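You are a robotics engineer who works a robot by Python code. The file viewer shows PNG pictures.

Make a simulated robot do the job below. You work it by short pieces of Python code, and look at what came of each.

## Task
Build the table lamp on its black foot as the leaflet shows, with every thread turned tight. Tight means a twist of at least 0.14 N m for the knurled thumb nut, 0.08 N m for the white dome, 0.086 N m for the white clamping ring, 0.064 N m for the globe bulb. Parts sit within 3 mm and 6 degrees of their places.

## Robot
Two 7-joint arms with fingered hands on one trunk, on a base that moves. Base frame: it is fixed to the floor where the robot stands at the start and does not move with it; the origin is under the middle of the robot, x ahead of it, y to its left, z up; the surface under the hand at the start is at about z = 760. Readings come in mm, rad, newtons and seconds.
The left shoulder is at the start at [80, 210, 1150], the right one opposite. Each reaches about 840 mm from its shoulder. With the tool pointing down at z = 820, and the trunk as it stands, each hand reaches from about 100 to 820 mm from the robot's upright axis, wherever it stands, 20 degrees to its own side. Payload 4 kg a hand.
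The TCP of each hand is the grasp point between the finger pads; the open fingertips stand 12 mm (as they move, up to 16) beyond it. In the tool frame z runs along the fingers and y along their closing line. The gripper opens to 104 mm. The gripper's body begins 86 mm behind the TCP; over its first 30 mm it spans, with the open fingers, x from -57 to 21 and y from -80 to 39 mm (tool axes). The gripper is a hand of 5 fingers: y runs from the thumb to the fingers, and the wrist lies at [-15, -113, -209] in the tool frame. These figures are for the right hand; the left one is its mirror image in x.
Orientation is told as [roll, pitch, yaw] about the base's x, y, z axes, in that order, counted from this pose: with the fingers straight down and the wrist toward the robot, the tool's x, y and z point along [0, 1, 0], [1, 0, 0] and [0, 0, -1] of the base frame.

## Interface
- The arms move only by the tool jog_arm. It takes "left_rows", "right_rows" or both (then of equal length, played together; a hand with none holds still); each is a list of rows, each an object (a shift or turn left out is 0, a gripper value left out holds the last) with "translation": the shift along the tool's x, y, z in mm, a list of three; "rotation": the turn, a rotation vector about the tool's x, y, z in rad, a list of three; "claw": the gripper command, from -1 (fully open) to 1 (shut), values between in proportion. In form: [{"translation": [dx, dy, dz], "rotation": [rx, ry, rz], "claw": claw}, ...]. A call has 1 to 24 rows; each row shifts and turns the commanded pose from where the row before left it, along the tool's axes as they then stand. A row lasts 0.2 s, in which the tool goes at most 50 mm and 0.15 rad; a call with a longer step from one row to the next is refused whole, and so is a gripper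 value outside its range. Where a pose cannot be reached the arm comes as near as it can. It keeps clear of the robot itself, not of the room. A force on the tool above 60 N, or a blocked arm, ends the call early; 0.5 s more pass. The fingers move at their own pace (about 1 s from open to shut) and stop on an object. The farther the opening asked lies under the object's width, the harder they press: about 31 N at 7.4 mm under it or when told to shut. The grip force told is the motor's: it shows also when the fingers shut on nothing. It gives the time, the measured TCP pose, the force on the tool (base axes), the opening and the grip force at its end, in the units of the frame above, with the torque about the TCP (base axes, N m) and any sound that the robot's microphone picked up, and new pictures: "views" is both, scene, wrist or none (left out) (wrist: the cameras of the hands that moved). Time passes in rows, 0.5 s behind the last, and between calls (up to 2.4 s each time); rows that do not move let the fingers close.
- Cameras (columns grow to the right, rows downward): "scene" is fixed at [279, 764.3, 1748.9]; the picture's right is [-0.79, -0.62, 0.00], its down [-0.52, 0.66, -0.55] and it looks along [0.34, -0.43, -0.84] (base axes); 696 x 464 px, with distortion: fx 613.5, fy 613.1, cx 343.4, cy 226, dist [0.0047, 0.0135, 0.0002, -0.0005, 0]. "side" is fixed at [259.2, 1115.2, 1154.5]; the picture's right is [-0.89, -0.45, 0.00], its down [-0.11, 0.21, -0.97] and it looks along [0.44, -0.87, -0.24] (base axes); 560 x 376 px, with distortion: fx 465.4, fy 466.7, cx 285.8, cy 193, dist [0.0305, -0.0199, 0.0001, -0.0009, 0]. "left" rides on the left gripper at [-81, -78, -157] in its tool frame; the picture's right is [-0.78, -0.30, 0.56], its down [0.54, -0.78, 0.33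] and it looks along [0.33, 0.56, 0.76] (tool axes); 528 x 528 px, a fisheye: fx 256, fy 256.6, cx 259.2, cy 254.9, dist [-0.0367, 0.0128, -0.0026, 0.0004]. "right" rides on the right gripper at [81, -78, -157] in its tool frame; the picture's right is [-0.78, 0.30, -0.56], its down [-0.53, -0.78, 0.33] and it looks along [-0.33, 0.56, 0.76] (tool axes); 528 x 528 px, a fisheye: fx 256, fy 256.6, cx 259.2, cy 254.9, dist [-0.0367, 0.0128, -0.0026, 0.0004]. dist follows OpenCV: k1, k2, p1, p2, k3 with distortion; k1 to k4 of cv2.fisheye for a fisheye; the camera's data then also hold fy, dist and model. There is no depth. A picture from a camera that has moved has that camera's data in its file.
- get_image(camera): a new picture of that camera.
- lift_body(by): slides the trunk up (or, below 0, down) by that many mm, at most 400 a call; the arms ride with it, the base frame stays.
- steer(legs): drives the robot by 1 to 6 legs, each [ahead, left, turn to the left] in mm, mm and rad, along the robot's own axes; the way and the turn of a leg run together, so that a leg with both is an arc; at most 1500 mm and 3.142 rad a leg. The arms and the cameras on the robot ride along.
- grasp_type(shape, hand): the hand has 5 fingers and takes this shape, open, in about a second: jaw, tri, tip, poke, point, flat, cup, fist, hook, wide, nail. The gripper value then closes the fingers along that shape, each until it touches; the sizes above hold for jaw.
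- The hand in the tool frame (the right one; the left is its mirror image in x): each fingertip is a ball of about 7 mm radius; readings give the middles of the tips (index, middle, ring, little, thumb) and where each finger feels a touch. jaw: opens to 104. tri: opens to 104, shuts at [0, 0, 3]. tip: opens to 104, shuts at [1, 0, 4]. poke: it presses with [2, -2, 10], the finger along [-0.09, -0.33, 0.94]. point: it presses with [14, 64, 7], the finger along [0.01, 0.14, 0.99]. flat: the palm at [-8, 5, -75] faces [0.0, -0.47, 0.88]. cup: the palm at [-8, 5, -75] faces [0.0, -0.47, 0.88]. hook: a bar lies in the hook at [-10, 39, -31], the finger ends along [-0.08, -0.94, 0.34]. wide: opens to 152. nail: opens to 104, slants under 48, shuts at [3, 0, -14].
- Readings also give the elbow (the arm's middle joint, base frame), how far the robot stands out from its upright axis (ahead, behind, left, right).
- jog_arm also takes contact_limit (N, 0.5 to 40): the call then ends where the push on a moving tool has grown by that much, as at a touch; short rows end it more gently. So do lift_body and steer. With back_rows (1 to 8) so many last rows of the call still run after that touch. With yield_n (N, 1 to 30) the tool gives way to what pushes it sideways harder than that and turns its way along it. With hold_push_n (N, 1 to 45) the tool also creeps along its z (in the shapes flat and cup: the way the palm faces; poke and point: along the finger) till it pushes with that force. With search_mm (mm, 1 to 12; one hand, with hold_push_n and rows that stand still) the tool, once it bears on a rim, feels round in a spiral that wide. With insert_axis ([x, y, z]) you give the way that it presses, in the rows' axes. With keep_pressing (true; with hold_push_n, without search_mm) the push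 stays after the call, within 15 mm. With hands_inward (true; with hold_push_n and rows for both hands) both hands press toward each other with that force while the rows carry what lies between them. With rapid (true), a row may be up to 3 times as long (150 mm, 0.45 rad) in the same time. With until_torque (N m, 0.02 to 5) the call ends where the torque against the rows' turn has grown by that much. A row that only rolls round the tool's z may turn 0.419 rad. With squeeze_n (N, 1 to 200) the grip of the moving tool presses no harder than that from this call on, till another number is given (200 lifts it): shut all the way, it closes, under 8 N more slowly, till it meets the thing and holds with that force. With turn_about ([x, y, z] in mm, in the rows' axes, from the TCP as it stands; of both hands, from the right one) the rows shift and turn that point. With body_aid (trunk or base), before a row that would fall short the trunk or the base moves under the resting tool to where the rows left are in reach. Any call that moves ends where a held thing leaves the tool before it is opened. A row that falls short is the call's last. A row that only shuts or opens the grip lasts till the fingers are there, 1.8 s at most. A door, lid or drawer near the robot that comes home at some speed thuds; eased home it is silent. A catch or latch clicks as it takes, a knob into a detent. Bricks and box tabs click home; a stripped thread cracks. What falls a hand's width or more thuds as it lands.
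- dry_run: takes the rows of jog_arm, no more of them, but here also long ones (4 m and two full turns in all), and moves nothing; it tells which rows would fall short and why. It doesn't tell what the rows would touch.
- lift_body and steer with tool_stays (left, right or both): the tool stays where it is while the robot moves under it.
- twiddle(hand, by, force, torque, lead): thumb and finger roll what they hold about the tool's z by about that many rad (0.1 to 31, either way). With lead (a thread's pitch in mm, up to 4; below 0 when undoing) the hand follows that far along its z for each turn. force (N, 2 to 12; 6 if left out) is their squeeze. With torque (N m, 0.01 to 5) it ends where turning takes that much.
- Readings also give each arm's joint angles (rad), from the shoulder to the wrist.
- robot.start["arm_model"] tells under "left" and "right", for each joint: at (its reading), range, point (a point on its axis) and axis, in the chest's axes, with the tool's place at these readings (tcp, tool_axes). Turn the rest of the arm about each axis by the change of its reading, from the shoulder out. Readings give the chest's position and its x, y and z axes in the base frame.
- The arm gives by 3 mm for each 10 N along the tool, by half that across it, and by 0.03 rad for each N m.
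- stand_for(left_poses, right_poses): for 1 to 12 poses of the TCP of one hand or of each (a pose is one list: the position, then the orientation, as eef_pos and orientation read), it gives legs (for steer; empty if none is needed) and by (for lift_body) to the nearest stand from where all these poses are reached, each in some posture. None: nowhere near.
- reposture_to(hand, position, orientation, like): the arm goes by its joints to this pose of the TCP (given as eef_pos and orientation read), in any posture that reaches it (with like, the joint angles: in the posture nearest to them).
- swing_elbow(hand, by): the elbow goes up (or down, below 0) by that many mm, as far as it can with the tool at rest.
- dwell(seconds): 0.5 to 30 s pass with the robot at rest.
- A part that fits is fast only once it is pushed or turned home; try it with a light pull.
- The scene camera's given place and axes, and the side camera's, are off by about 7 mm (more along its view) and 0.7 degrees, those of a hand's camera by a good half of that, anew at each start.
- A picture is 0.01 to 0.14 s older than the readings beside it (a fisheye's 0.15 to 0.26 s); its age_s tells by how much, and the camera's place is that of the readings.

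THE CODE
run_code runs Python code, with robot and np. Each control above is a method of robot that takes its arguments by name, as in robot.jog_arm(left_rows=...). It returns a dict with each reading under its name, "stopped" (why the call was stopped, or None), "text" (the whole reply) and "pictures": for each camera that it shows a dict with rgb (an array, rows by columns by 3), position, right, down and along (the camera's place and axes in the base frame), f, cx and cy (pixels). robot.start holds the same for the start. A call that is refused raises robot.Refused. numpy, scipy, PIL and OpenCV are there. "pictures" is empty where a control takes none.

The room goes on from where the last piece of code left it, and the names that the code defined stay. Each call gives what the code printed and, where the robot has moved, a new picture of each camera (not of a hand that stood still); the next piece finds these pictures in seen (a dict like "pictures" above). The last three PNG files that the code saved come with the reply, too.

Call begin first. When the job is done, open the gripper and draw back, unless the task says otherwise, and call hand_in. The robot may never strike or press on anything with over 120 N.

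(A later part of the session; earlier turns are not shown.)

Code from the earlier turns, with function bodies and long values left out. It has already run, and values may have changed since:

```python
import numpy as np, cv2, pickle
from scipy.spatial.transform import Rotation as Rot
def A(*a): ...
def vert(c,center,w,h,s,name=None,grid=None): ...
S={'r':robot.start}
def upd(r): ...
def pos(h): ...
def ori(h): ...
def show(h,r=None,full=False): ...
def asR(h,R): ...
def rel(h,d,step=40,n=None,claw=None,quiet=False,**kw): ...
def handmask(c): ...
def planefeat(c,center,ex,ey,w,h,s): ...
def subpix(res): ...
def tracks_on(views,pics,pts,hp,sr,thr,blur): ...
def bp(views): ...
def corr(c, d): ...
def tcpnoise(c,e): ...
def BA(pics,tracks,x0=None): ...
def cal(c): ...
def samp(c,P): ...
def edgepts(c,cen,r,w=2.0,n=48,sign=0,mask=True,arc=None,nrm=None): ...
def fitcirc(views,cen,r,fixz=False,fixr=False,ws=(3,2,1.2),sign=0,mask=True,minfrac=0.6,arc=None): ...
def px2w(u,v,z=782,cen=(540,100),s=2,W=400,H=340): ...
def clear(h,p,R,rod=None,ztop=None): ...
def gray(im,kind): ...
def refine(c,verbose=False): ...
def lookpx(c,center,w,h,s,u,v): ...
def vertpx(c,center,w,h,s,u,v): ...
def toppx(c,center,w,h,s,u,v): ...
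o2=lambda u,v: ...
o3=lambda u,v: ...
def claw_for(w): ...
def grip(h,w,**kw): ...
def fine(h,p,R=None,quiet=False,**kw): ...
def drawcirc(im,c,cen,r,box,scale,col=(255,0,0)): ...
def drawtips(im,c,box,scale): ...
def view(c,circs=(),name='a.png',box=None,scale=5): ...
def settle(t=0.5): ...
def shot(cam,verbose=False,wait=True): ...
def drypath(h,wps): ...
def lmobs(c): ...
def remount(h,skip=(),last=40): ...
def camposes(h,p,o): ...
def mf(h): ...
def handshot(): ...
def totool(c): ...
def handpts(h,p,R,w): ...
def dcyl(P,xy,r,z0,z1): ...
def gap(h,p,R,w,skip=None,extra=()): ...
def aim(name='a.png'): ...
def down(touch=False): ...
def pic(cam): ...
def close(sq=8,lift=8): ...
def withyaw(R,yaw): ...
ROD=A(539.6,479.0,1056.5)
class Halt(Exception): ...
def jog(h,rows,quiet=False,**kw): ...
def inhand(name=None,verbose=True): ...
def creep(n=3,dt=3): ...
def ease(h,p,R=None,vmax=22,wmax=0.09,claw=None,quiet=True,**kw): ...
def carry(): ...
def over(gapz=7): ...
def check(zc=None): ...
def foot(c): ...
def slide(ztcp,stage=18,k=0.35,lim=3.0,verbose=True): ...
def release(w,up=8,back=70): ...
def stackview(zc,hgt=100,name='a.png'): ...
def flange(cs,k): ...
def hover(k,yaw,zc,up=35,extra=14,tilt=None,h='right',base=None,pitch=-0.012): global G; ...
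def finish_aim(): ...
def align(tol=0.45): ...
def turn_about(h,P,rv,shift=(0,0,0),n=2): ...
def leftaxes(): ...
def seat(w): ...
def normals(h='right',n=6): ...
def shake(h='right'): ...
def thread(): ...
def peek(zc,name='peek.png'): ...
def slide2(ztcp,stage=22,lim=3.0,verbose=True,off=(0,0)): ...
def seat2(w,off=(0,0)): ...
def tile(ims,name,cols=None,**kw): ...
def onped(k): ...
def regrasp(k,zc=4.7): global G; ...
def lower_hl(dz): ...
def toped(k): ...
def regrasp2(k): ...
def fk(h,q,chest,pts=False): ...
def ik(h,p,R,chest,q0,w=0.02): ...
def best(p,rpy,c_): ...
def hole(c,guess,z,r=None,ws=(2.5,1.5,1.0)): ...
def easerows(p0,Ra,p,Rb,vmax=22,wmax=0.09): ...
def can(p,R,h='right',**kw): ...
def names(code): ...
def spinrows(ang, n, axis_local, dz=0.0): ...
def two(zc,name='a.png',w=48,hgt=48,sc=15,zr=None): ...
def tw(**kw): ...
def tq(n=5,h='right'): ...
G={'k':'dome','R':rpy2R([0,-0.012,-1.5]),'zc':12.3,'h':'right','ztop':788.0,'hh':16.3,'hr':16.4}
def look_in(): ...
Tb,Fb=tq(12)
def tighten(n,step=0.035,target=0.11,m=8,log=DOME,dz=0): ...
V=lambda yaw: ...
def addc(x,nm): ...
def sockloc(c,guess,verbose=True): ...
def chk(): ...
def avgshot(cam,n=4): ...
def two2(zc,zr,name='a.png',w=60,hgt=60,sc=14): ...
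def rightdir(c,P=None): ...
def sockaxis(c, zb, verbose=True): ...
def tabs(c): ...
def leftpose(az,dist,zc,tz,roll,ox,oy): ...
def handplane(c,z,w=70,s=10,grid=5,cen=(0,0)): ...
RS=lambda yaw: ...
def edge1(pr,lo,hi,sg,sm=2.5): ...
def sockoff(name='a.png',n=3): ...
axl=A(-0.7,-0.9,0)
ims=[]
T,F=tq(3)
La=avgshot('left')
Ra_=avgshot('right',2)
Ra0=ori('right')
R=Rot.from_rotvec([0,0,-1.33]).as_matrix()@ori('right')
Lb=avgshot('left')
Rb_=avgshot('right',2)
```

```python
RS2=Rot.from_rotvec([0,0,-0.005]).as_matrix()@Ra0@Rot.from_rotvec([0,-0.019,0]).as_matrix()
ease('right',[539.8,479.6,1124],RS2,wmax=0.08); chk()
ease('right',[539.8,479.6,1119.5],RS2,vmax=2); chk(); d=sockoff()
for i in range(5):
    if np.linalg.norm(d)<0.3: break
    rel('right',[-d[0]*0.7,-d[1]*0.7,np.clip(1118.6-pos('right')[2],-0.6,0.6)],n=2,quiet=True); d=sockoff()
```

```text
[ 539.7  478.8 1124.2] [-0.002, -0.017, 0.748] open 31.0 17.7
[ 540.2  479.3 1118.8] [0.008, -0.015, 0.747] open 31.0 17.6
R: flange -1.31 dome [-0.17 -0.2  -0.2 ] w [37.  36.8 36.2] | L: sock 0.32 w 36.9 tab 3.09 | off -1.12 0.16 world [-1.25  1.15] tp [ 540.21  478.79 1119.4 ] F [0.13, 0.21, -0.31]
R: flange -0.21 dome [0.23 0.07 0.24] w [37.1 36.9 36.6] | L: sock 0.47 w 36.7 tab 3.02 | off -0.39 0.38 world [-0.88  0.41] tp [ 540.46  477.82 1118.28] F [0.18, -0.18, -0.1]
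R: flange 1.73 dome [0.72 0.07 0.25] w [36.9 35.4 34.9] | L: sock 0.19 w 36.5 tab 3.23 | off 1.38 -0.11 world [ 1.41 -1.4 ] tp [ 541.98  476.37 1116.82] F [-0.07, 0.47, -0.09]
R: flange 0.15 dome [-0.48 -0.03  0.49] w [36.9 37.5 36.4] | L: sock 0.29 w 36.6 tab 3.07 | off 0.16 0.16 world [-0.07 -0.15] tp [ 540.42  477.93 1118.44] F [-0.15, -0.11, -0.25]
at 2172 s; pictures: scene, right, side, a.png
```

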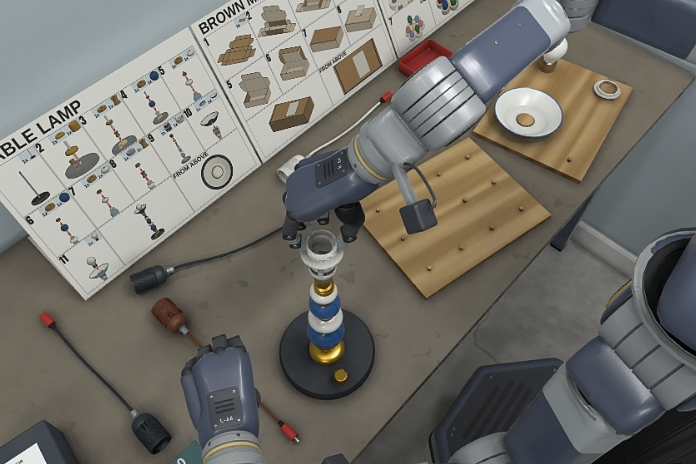

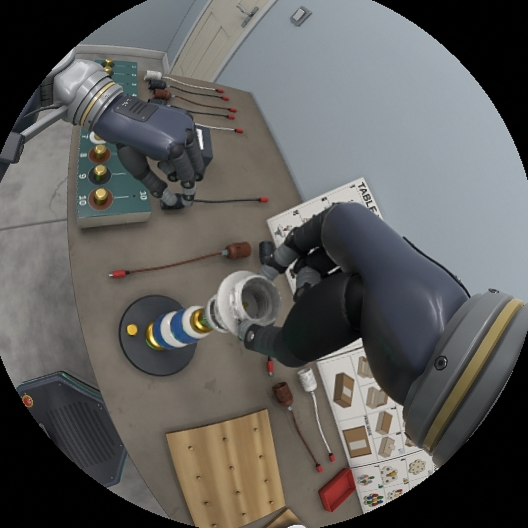

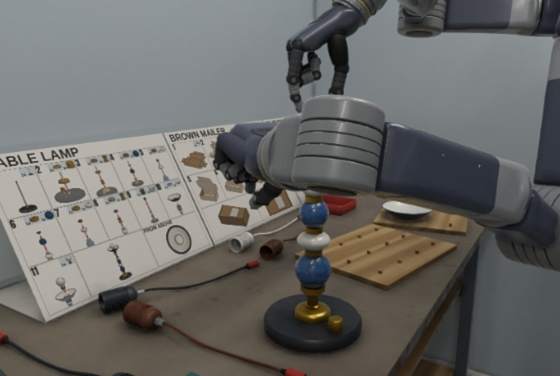

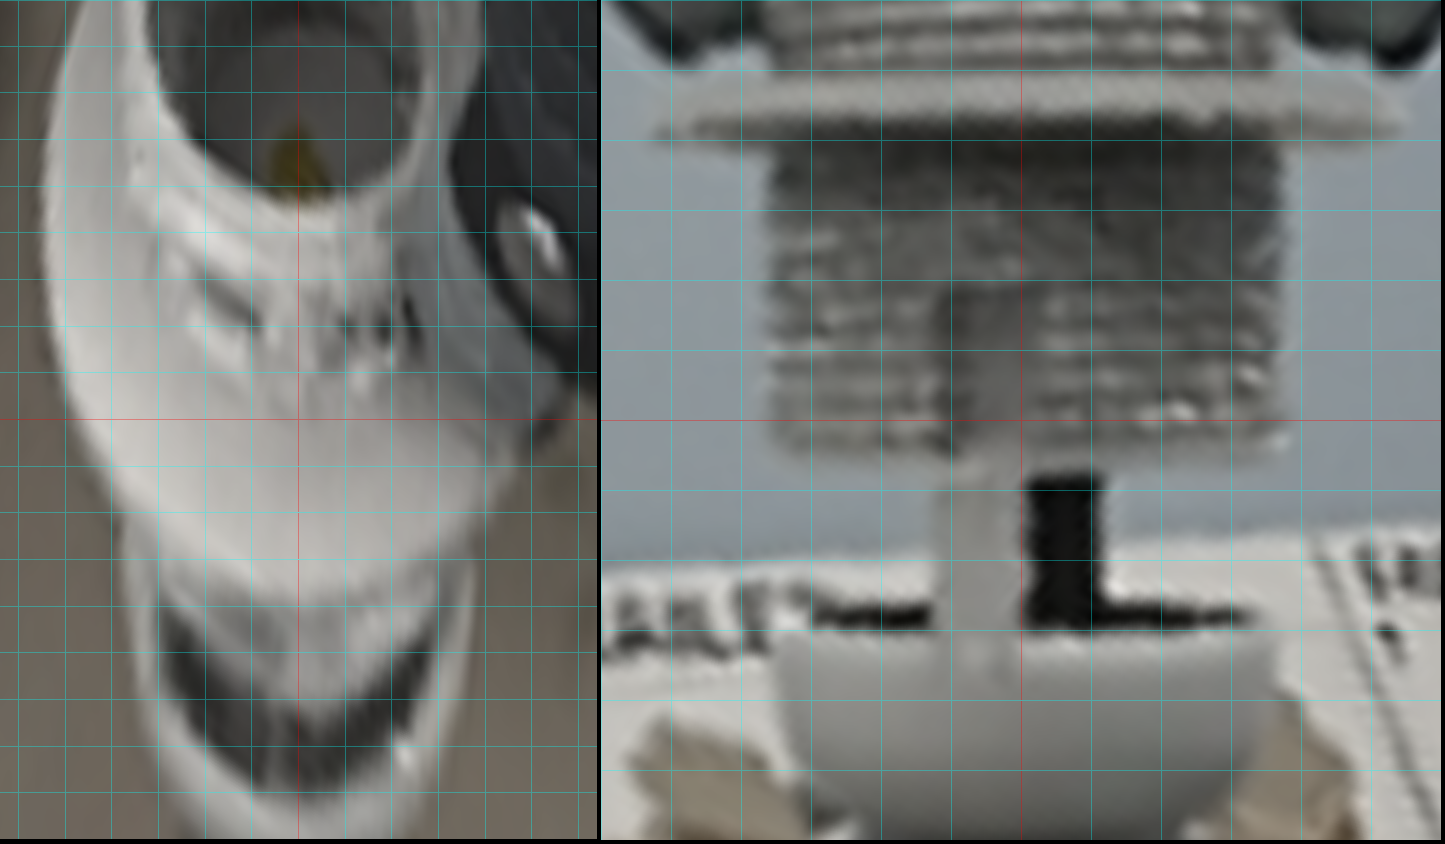

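```python
def sockoff(name='a.png',n=3):
    cr=avgshot('right',n); cl=avgshot('left',n); G['c']=cr; G['l']=cl; s=10
    zf=cr['tp'][2]-15.5
    im=np.asarray(vert(cr,[ROD[0],ROD[1],zf],70,20,s)).astype(float).mean(2)
    fl=min(edge1(im[a:a+20].mean(0),30,130,1) for a in range(40,150,10))/s-35+27.4
    im=np.asarray(vert(cl,[ROD[0],ROD[1],zf-8],70,8,s)).astype(float).mean(2)[10:70].mean(0)
    sl=(edge1(im,120,220,-1)/s-35, edge1(im,490,590,1)/s-35); tb=tabs(cl)
    oR=fl-0.15; oL=np.mean(sl)-(np.mean(tb)-2.93)
    d=np.linalg.solve(np.array([rightdir(cr)[:2],rightdir(cl)[:2]]),[oR,oL])
    print('off R',round(oR,2),'L',round(oL,2),'world',d.round(2),'tp',cr['tp'].round(2),'F',S['r']['right_mean force'])
    if name: tile([vert(cr,[ROD[0],ROD[1],1068],64,90,9.33,grid=5),vert(cl,[ROD[0],ROD[1],1080],60,60,14,grid=5)],name)
    return d
jog('right',spinrows(0.028,2,axl),quiet=True); chk(); d=sockoff()
for i in range(4):
    if np.linalg.norm(d)<0.45: break
    rel('right',[-d[0]*0.6,-d[1]*0.6,0],n=2,quiet=True); d=sockoff()
r=upd(robot.lift_body(by=-3,contact_limit=2.5)); show('right',r); print(mf('right'))
d=sockoff()
```

```text
[ 540.7  478.7 1119. ] [0.008, -0.021, 0.718] open 30.6 17.8
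off R -1.5 L -0.23 world [-1.09  1.56] tp [ 540.    478.55 1117.42] F [0.59, -0.1, -0.76]
off R -1.08 L -0.02 world [-0.99  1.13] tp [ 540.67  478.16 1117.91] F [0.13, 0.33, -0.4]
off R 1.14 L -0.67 world [ 2.   -1.22] tp [ 542.17  476.82 1118.72] F [0.0, -0.03, -0.51]
off R 0.09 L -0.12 world [ 0.25 -0.1 ] tp [ 540.81  477.61 1119.02] F [0.05, -0.05, -0.4]
right t 2180.3 pos [540.6, 479.1, 1117.2] rpy [0.008, -0.017, 0.719] F [-0.2, -0.1, -0.2] T [-0.01, -0.02, -0.04] open 30.6 grip 17.6 stop the force on the tool changed by as much as was asked; the commanded pose is now the measured one
    {'right_touch': [[1.7, 17.3, 4.1], None, None, None, [0.9, -18.7, 2.6]]}
[-0.09  0.1   0.38]
off R -0.48 L -0.5 world [0.26 0.47] tp [ 541.09  478.02 1117.84] F [-0.12, 0.15, 0.05]
at 2182 s; pictures: scene, side, a.png
```

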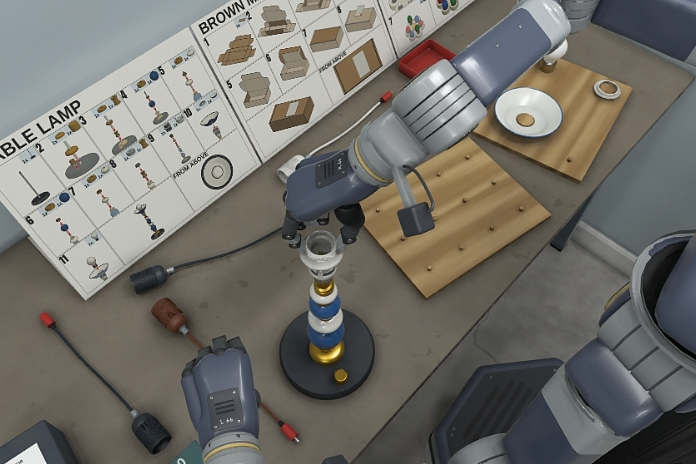

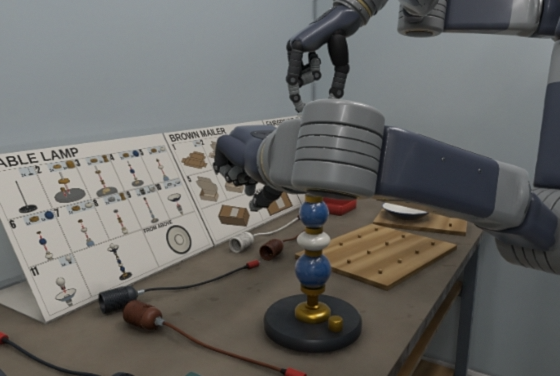

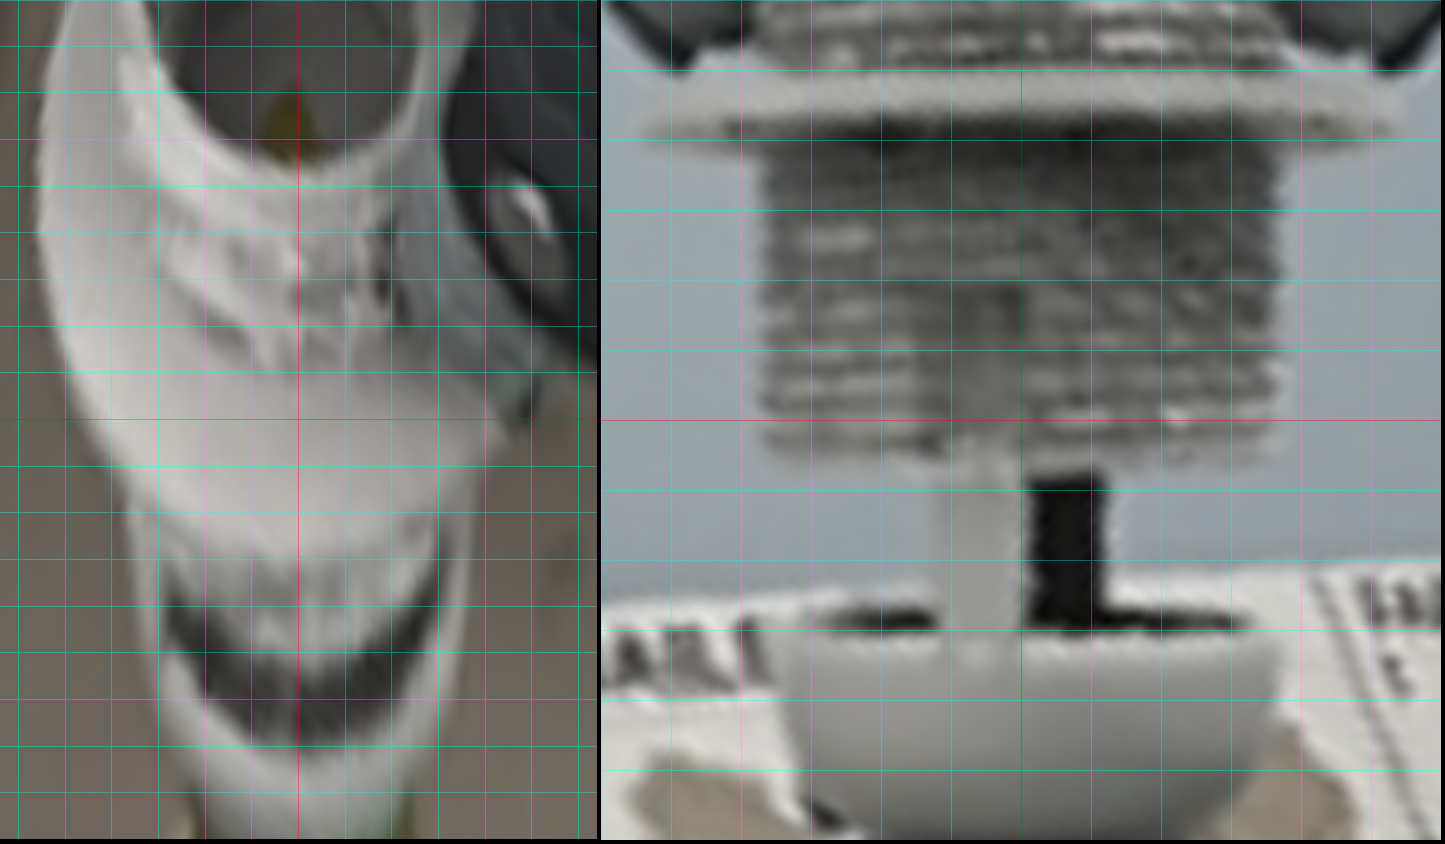

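```python
rel('right',[-0.3,-0.35,0],n=1,quiet=True); d=sockoff(None)
def pushsteps(n,step,fmax,zc=1082):
    ims=[]; last=0
    for i in range(n):
        r=rel('right',[0,0,-step],n=1,quiet=True); T,F=tq(2)
        l=shot('left',wait=False); ims.append(vert(l,[ROD[0],ROD[1],zc],64,56,9,grid=5))
        print(pos('right'),'F',F.round(2),'T',(T-Tb).round(3),r.get('heard'),S['r'].get('right_touch'))
        if F[2]>fmax or F[2]<last-3 or np.linalg.norm(F[:2])>3 or r.get('heard'): break
        last=F[2]
    tile(ims[-6:],'a.png',cols=3)
pushsteps(6,1.3,11)
```

```text
off R 0.01 L 0.67 world [-0.93  0.03] tp [ 539.51  477.22 1117.88] F [0.02, -0.05, -0.56]
[ 540.4  478.6 1117.3] F [-0.27 -0.71  2.82] T [0.006 0.003 0.038] None [[0.4, 18.2, 3.5], None, None, None, [0.7, -18.8, 3.0]]
[ 540.3  478.7 1117.3] F [-0.54 -0.34  3.32] T [-0.009  0.028 -0.037] None [[1.1, 18.4, 4.5], None, None, None, [1.3, -19.3, 2.7]]
[ 540.5  477.8 1117.1] F [-0.52  0.19  6.26] T [ 0.001  0.003 -0.007] None [[0.7, 17.7, 4.0], None, None, None, [1.0, -19.4, 3.0]]
[ 540.3  478.  1116.9] F [-0.22 -0.41  7.92] T [ 0.001  0.003 -0.022] None [[0.5, 18.0, 3.8], None, None, None, [1.1, -19.6, 3.6]]
[ 539.7  478.6 1116.4] F [-0.52 -1.98 11.23] T [-0.014  0.023  0.008] None [[0.6, 18.8, 4.1], None, None, None, [0.7, -18.5, 3.0]]
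at 2190 s; pictures: scene, side, a.png
```

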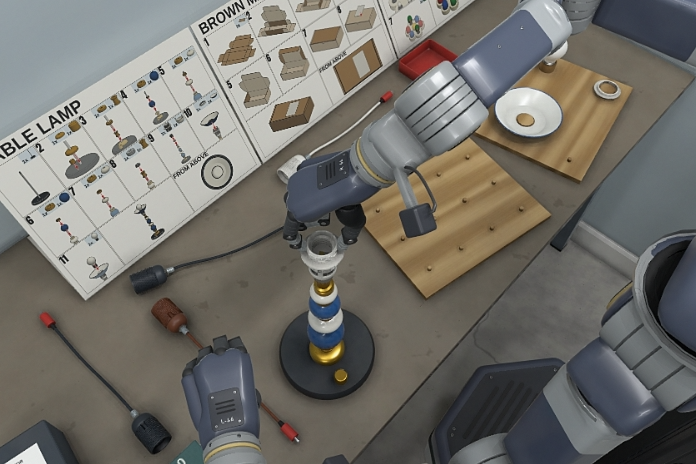

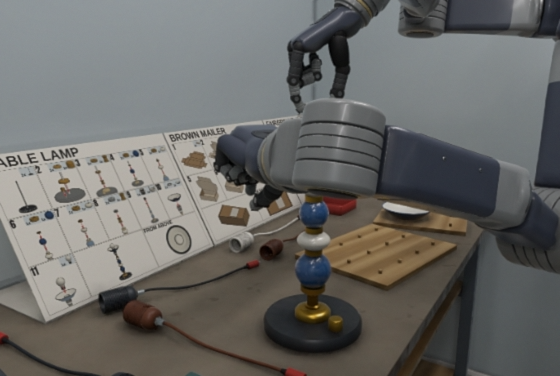

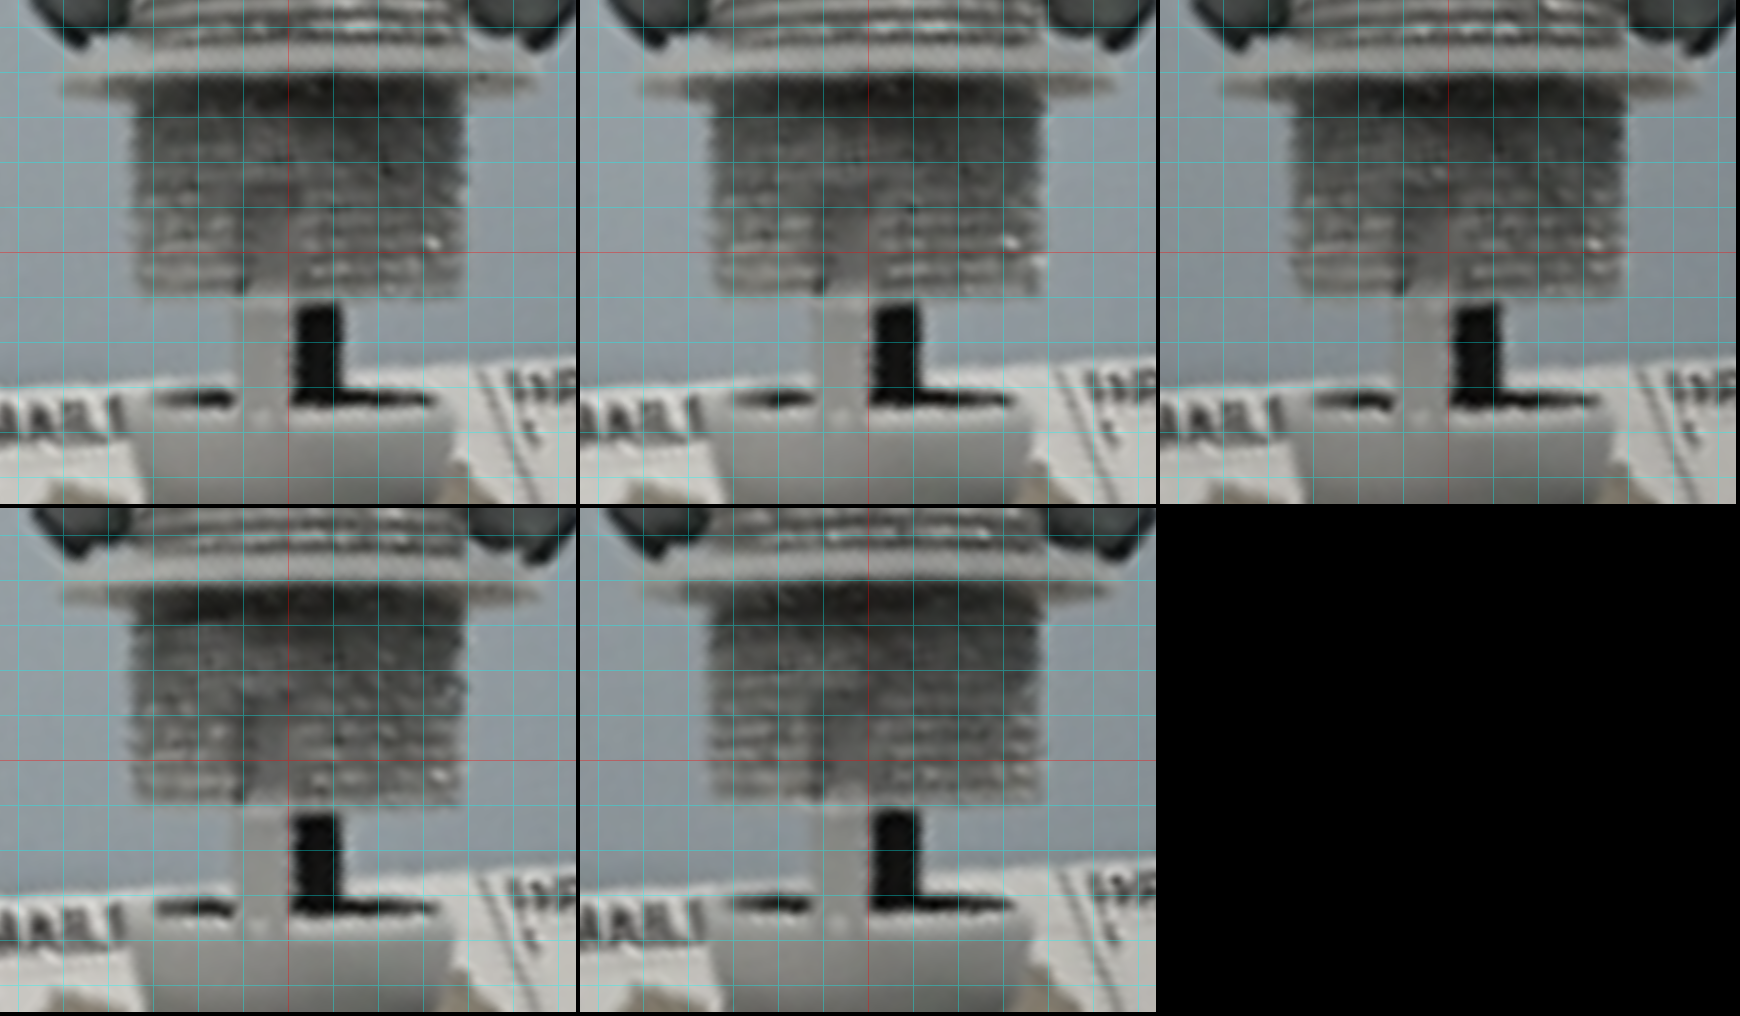

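```python
rel('right',[0,0,7.0],n=5,quiet=True); print(mf('right'),pos('right')); d=sockoff(None)
TAP=[]
for i in range(8):
    R=ori('right'); rows=[{'translation':(R.T@A(-d[0]*0.7,-d[1]*0.7,0)).tolist()},{},{'translation':(R.T@A(0,0,-1.0)).tolist()},{'translation':(R.T@A(0,0,-1.0)).tolist()}]
    jog('right',rows,quiet=True); T,F=tq(2); d=sockoff('a.png',2); TAP.append((d,F[2],pos('right')[2])); print('   landed',F.round(2),pos('right'))
    if pos('right')[2]<1115.8 or (np.linalg.norm(d)<0.35 and F[2]>0.8): break
    rel('right',[0,0,max(0.6,0.6+F[2]*0.55)],n=2,quiet=True)
```

```text
[-0.11  0.28  0.29] [ 539.5  477.4 1118.1]
off R 1.42 L 1.06 world [-0.15 -1.42] tp [ 540.16  476.13 1117.53] F [0.31, 0.0, -0.13]
off R -0.95 L -0.06 world [-0.81  0.99] tp [ 540.28  478.54 1116.82] F [-0.46, -1.05, 3.29]
   landed [-0.26 -1.    3.12] [ 540.4  479.8 1117.4]
off R 1.05 L -0.2 world [ 1.27 -1.11] tp [ 540.63  477.89 1116.71] F [-0.25, 0.68, 1.84]
   landed [0.07 0.8  2.02] [ 541.2  478.5 1116.9]
off R 0.09 L 0.86 world [-1.12 -0.04] tp [ 539.68  477.87 1117.38] F [-0.21, -0.22, 2.19]
   landed [ 0.01 -0.48  2.33] [ 539.   478.7 1117.4]
off R -0.67 L -0.14 world [-0.43  0.69] tp [ 541.13  479.08 1116.64] F [-0.5, -1.12, 2.94]
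   landed [-0.62 -0.82  3.01] [ 541.8  479.3 1117.1]
off R -0.02 L 0.58 world [-0.83  0.06] tp [ 540.23  477.64 1117.35] F [-0.3, 0.33, 0.48]
   landed [-0.08 -0.06  0.74] [ 540.5  477.9 1117.4]
off R -1.11 L -0.56 world [-0.26  1.12] tp [ 540.69  478.94 1117.93] F [0.06, -0.25, 2.95]
   landed [0.28 0.25 2.57] [ 540.6  478.6 1117.2]
off R 0.82 L 0.16 world [ 0.54 -0.85] tp [ 541.48  477.48 1117.17] F [0.16, -0.5, 3.51]
   landed [ 0.   -0.22  3.54] [ 540.6  477.8 1117.5]
off R -1.05 L -0.63 world [-0.1   1.06] tp [ 540.43  478.49 1117.56] F [-0.19, 0.18, 2.22]
   landed [0.36 0.43 2.33] [ 540.8  479.2 1116.6]
at 2224 s; pictures: scene, side, a.png
```

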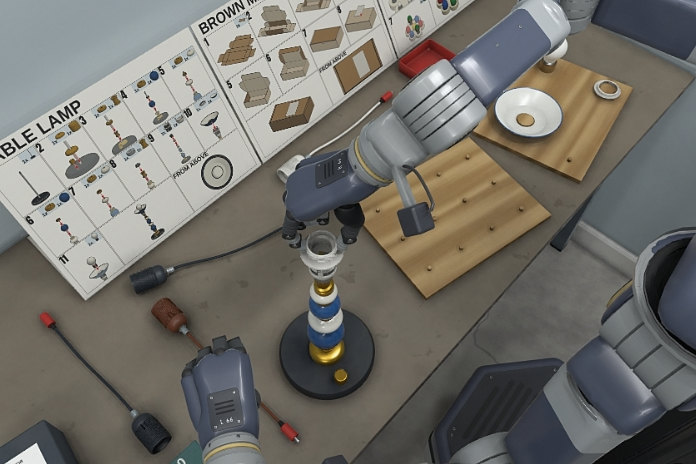

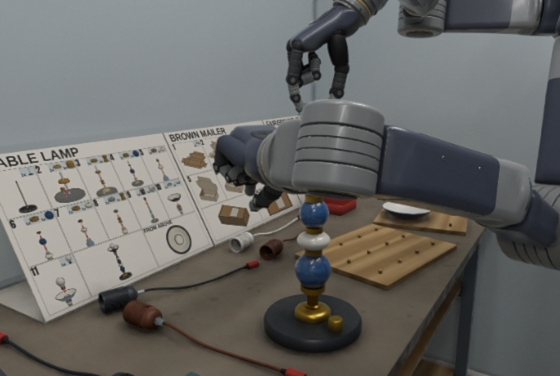

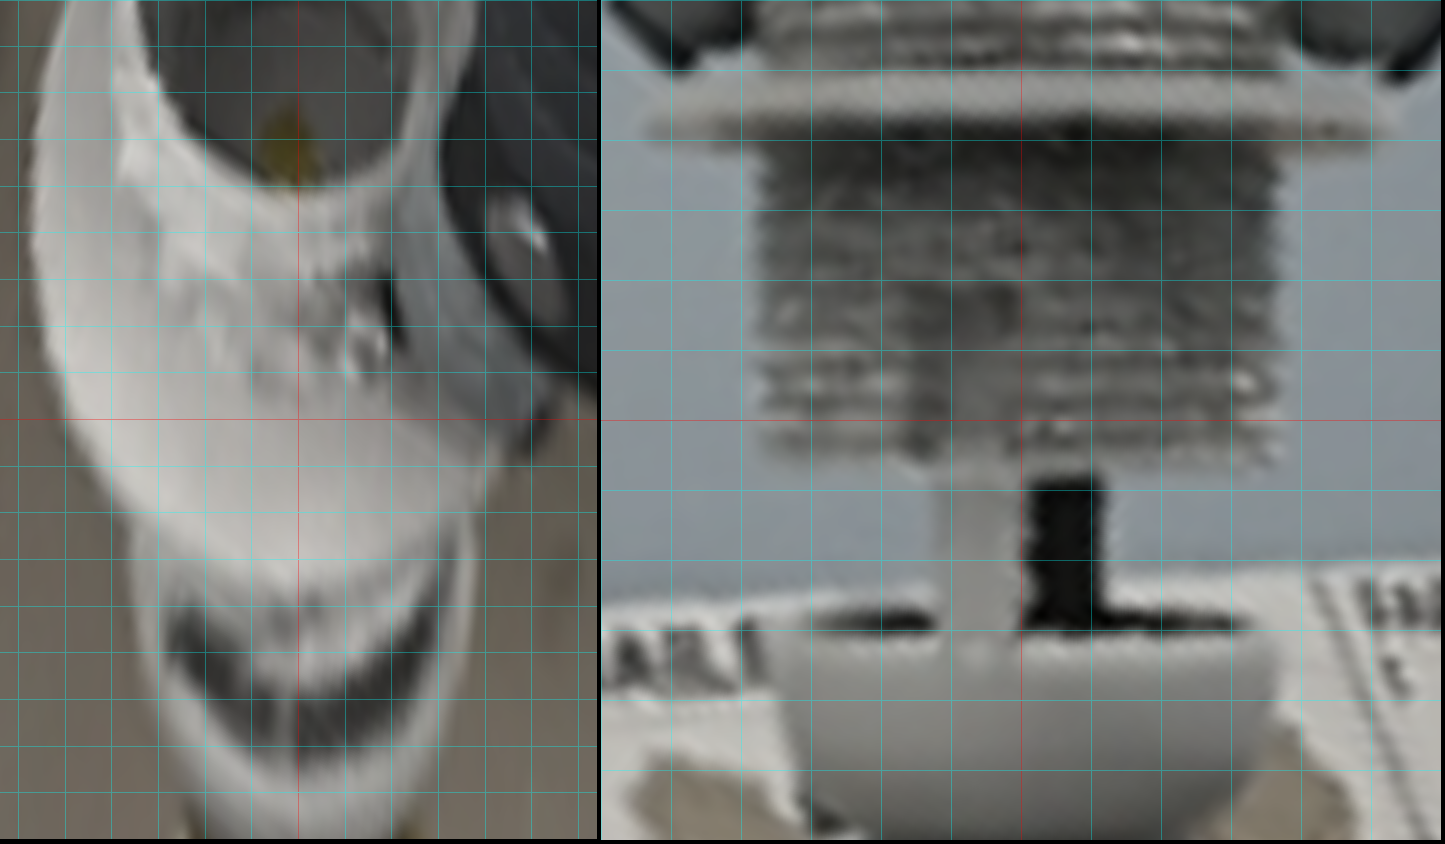

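```python
for i in range(8):
    rel('right',[-d[0]*0.45,-d[1]*0.45,0],n=2,quiet=True); T,F=tq(2); d=sockoff('a.png',2); print('   ',F.round(2),pos('right'))
    if pos('right')[2]<1115.8 or np.linalg.norm(d)<0.35: break
```

```text
off R 0.89 L -0.21 world [ 1.13 -0.94] tp [ 541.39  477.19 1117.2 ] F [-0.22, -0.46, -0.16]
    [-0.15 -0.19  0.32] [ 541.9  478.1 1117. ]
off R 1.01 L -0.14 world [ 1.15 -1.07] tp [ 540.92  477.44 1117.48] F [0.15, -0.37, -0.27]
    [ 0.07  0.02 -0.38] [ 541.6  478.1 1117.2]
off R 0.79 L 0.17 world [ 0.5  -0.81] tp [ 539.69  478.2  1117.78] F [0.31, 0.18, -0.2]
    [ 0.16  0.01 -0.04] [ 541.   479.1 1118. ]
off R 0.91 L 0.24 world [ 0.52 -0.94] tp [ 539.48  478.04 1117.92] F [0.25, 0.37, -0.87]
    [-0.12 -0.03 -0.19] [ 540.7  479.1 1118.1]
off R 0.2 L -0.42 world [ 0.78 -0.24] tp [ 539.83  478.67 1117.38] F [0.07, -0.1, 0.64]
    [ 0.08 -0.41  0.53] [ 541.1  479.7 1117.5]
off R -0.07 L -0.04 world [-0.01  0.07] tp [ 540.08  479.03 1118.47] F [0.28, 0.37, -0.18]
    [ 0.1   0.16 -0.16] [ 540.8  479.7 1117.7]
at 2240 s; pictures: scene, side, a.png
```

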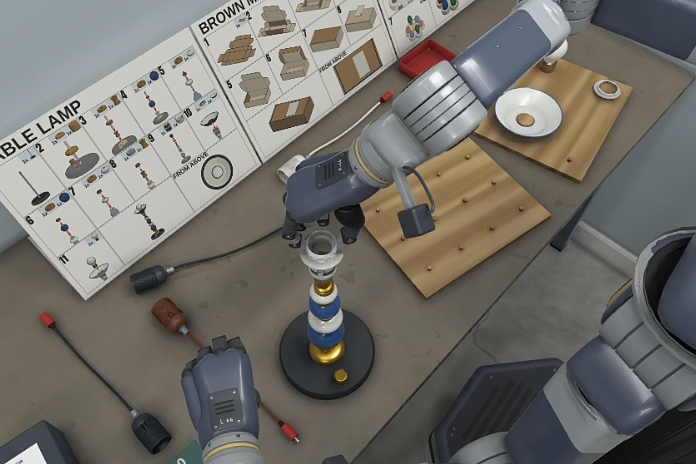

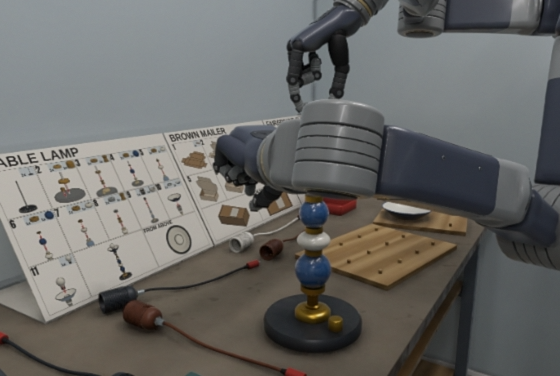

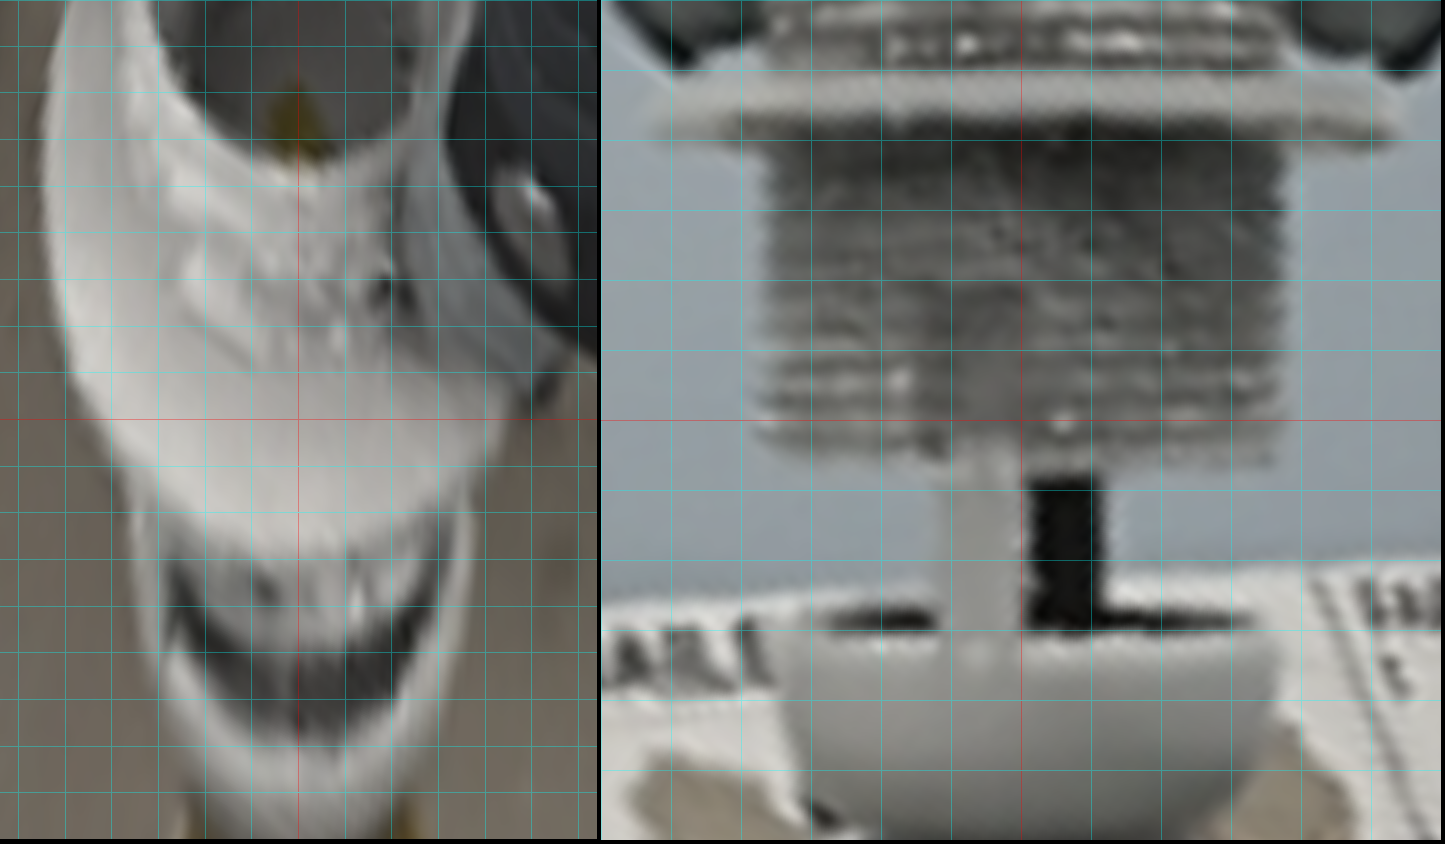

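```python
def pushbody(n,step,fmax,zc=1080):
    ims=[]; last=0
    for i in range(n):
        r=upd(robot.lift_body(by=-step)); T,F=tq(2)
        l=shot('left',wait=False); ims.append(vert(l,[ROD[0],ROD[1],zc],64,56,9,grid=5))
        print(pos('right'),'F',F.round(2),'T',(T-Tb).round(3),r.get('heard'),r['stopped'],S['r'].get('right_touch'))
        if F[2]>fmax or F[2]<last-3 or np.linalg.norm(F[:2])>3.5 or r.get('heard'): break
        last=F[2]
    tile(ims[-6:],'a.png',cols=3)
pushbody(7,2,20)
```

```text
[ 538.9  480.5 1117.6] F [ 0.54 -0.3   3.24] T [ 0.006  0.013 -0.012] None None [[-0.6, 17.8, 4.4], None, None, None, [-0.8, -20.4, 2.8]]
[ 539.   480.6 1117.3] F [ 0.18 -1.14  6.84] T [-0.004  0.038  0.008] None None [[-0.4, 18.2, 4.2], None, None, None, [-0.5, -20.2, 3.1]]
[ 538.9  479.3 1116.6] F [ 0.5  -1.41  9.8 ] T [-0.009  0.058  0.003] None None [[0.2, 18.1, 4.1], None, None, None, [-0.4, -19.9, 2.8]]
[ 539.2  479.5 1116.3] F [ 0.2  -1.82 11.93] T [-0.074  0.028  0.012] None None [[0.4, 18.0, 3.5], None, None, None, [0.3, -19.7, 3.1]]
[ 539.1  480.3 1115.2] F [ 0.36 -2.02 14.96] T [-0.049  0.033  0.018] None None [[0.0, 18.5, 3.9], None, None, None, [0.8, -19.7, 2.9]]
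[ 539.   480.5 1114.7] F [ 0.31 -1.88 18.33] T [-0.039  0.038  0.032] None None [[-0.3, 18.4, 3.9], None, None, None, [0.4, -21.7, 2.8]]
[ 538.7  480.2 1116. ] F [ 0.12 -2.15 20.12] T [-0.049  0.103 -0.022] None None [[0.7, 17.6, 4.1], None, None, None, [0.5, -20.8, 3.7]]
at 2251 s; pictures: scene, left, side, a.png
```

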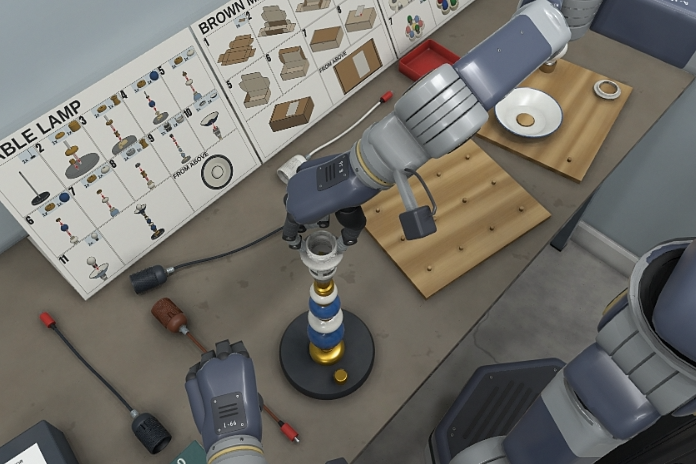

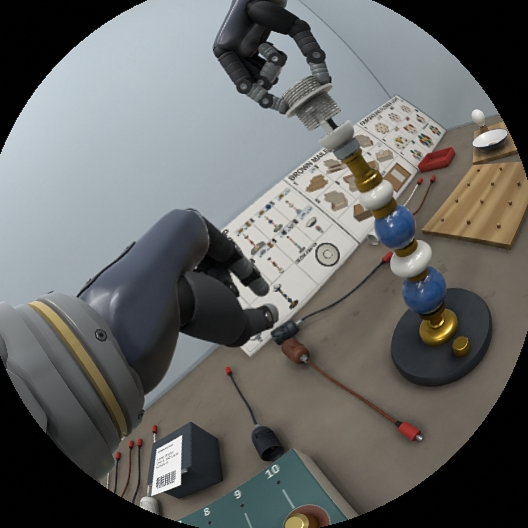

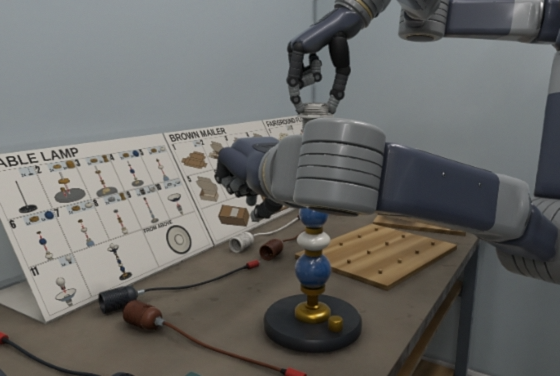

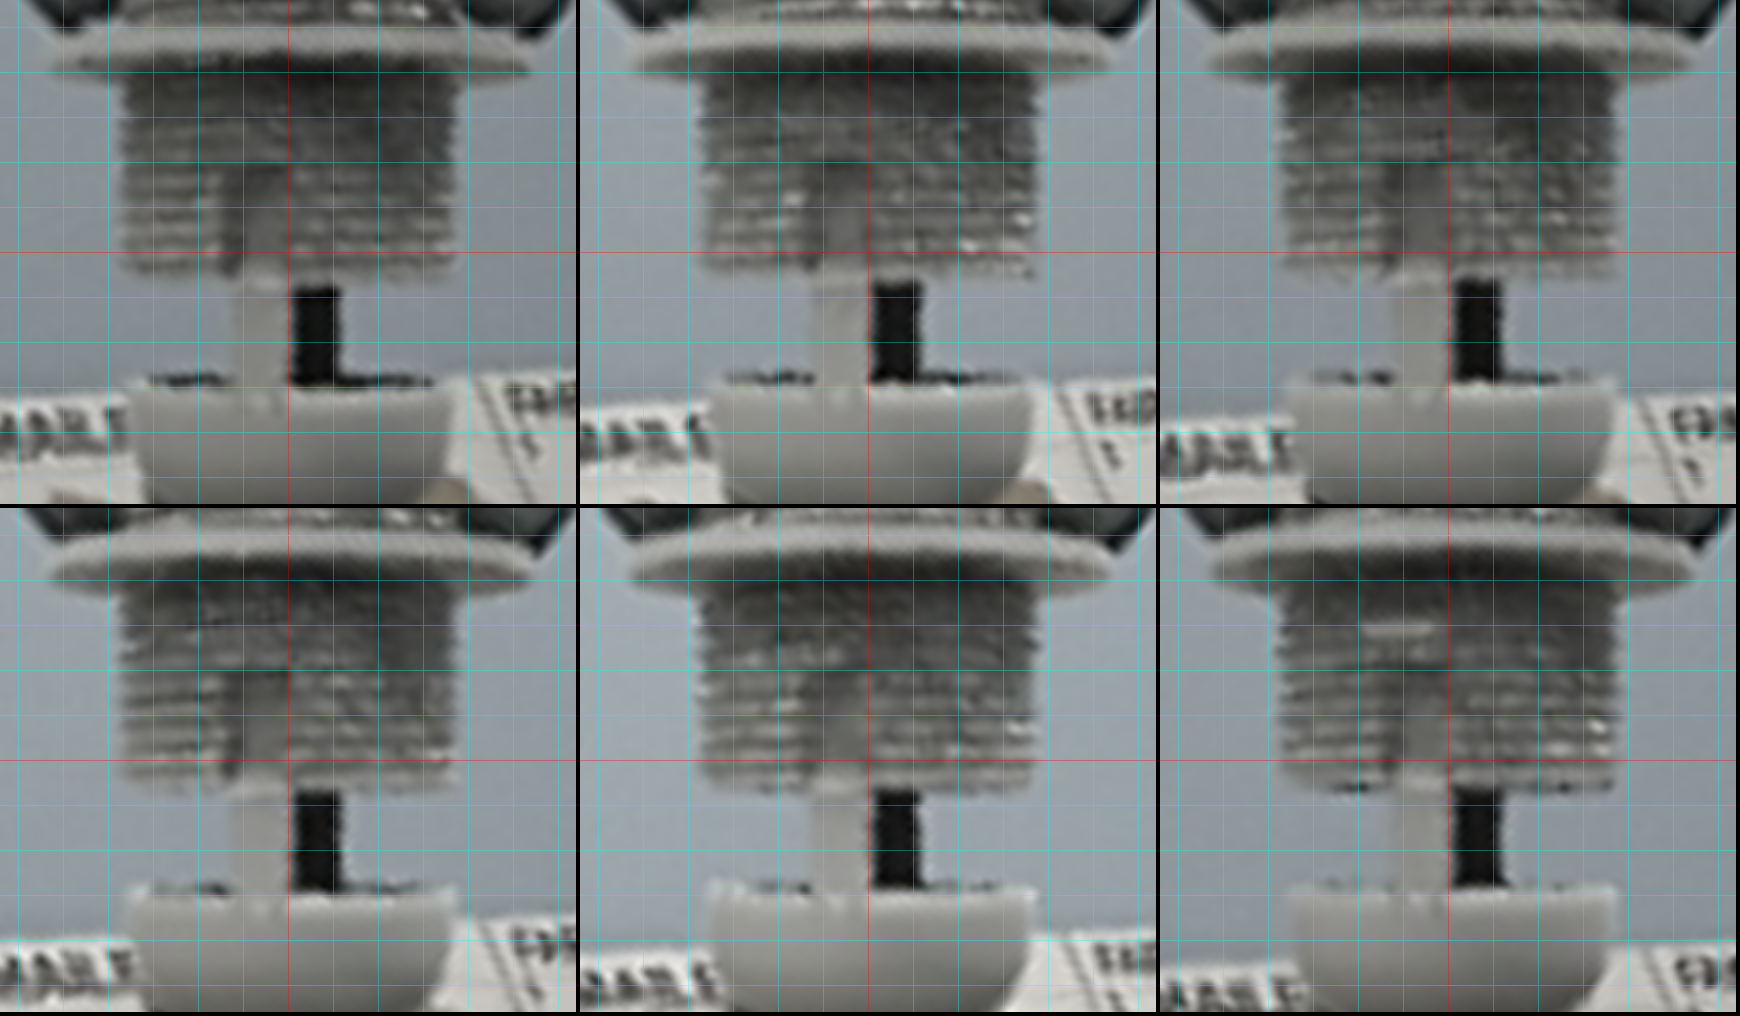

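```python
r=upd(robot.lift_body(by=12)); print(mf('right'),pos('right')); d=sockoff()
```

```text
[ 0.57 -0.38  2.71] [ 540.   479.4 1117.1]
off R -0.68 L -0.1 world [-0.51  0.71] tp [ 539.86  479.4  1116.66] F [0.54, -0.39, 3.48]
at 2254 s; pictures: scene, left, side, a.png
```

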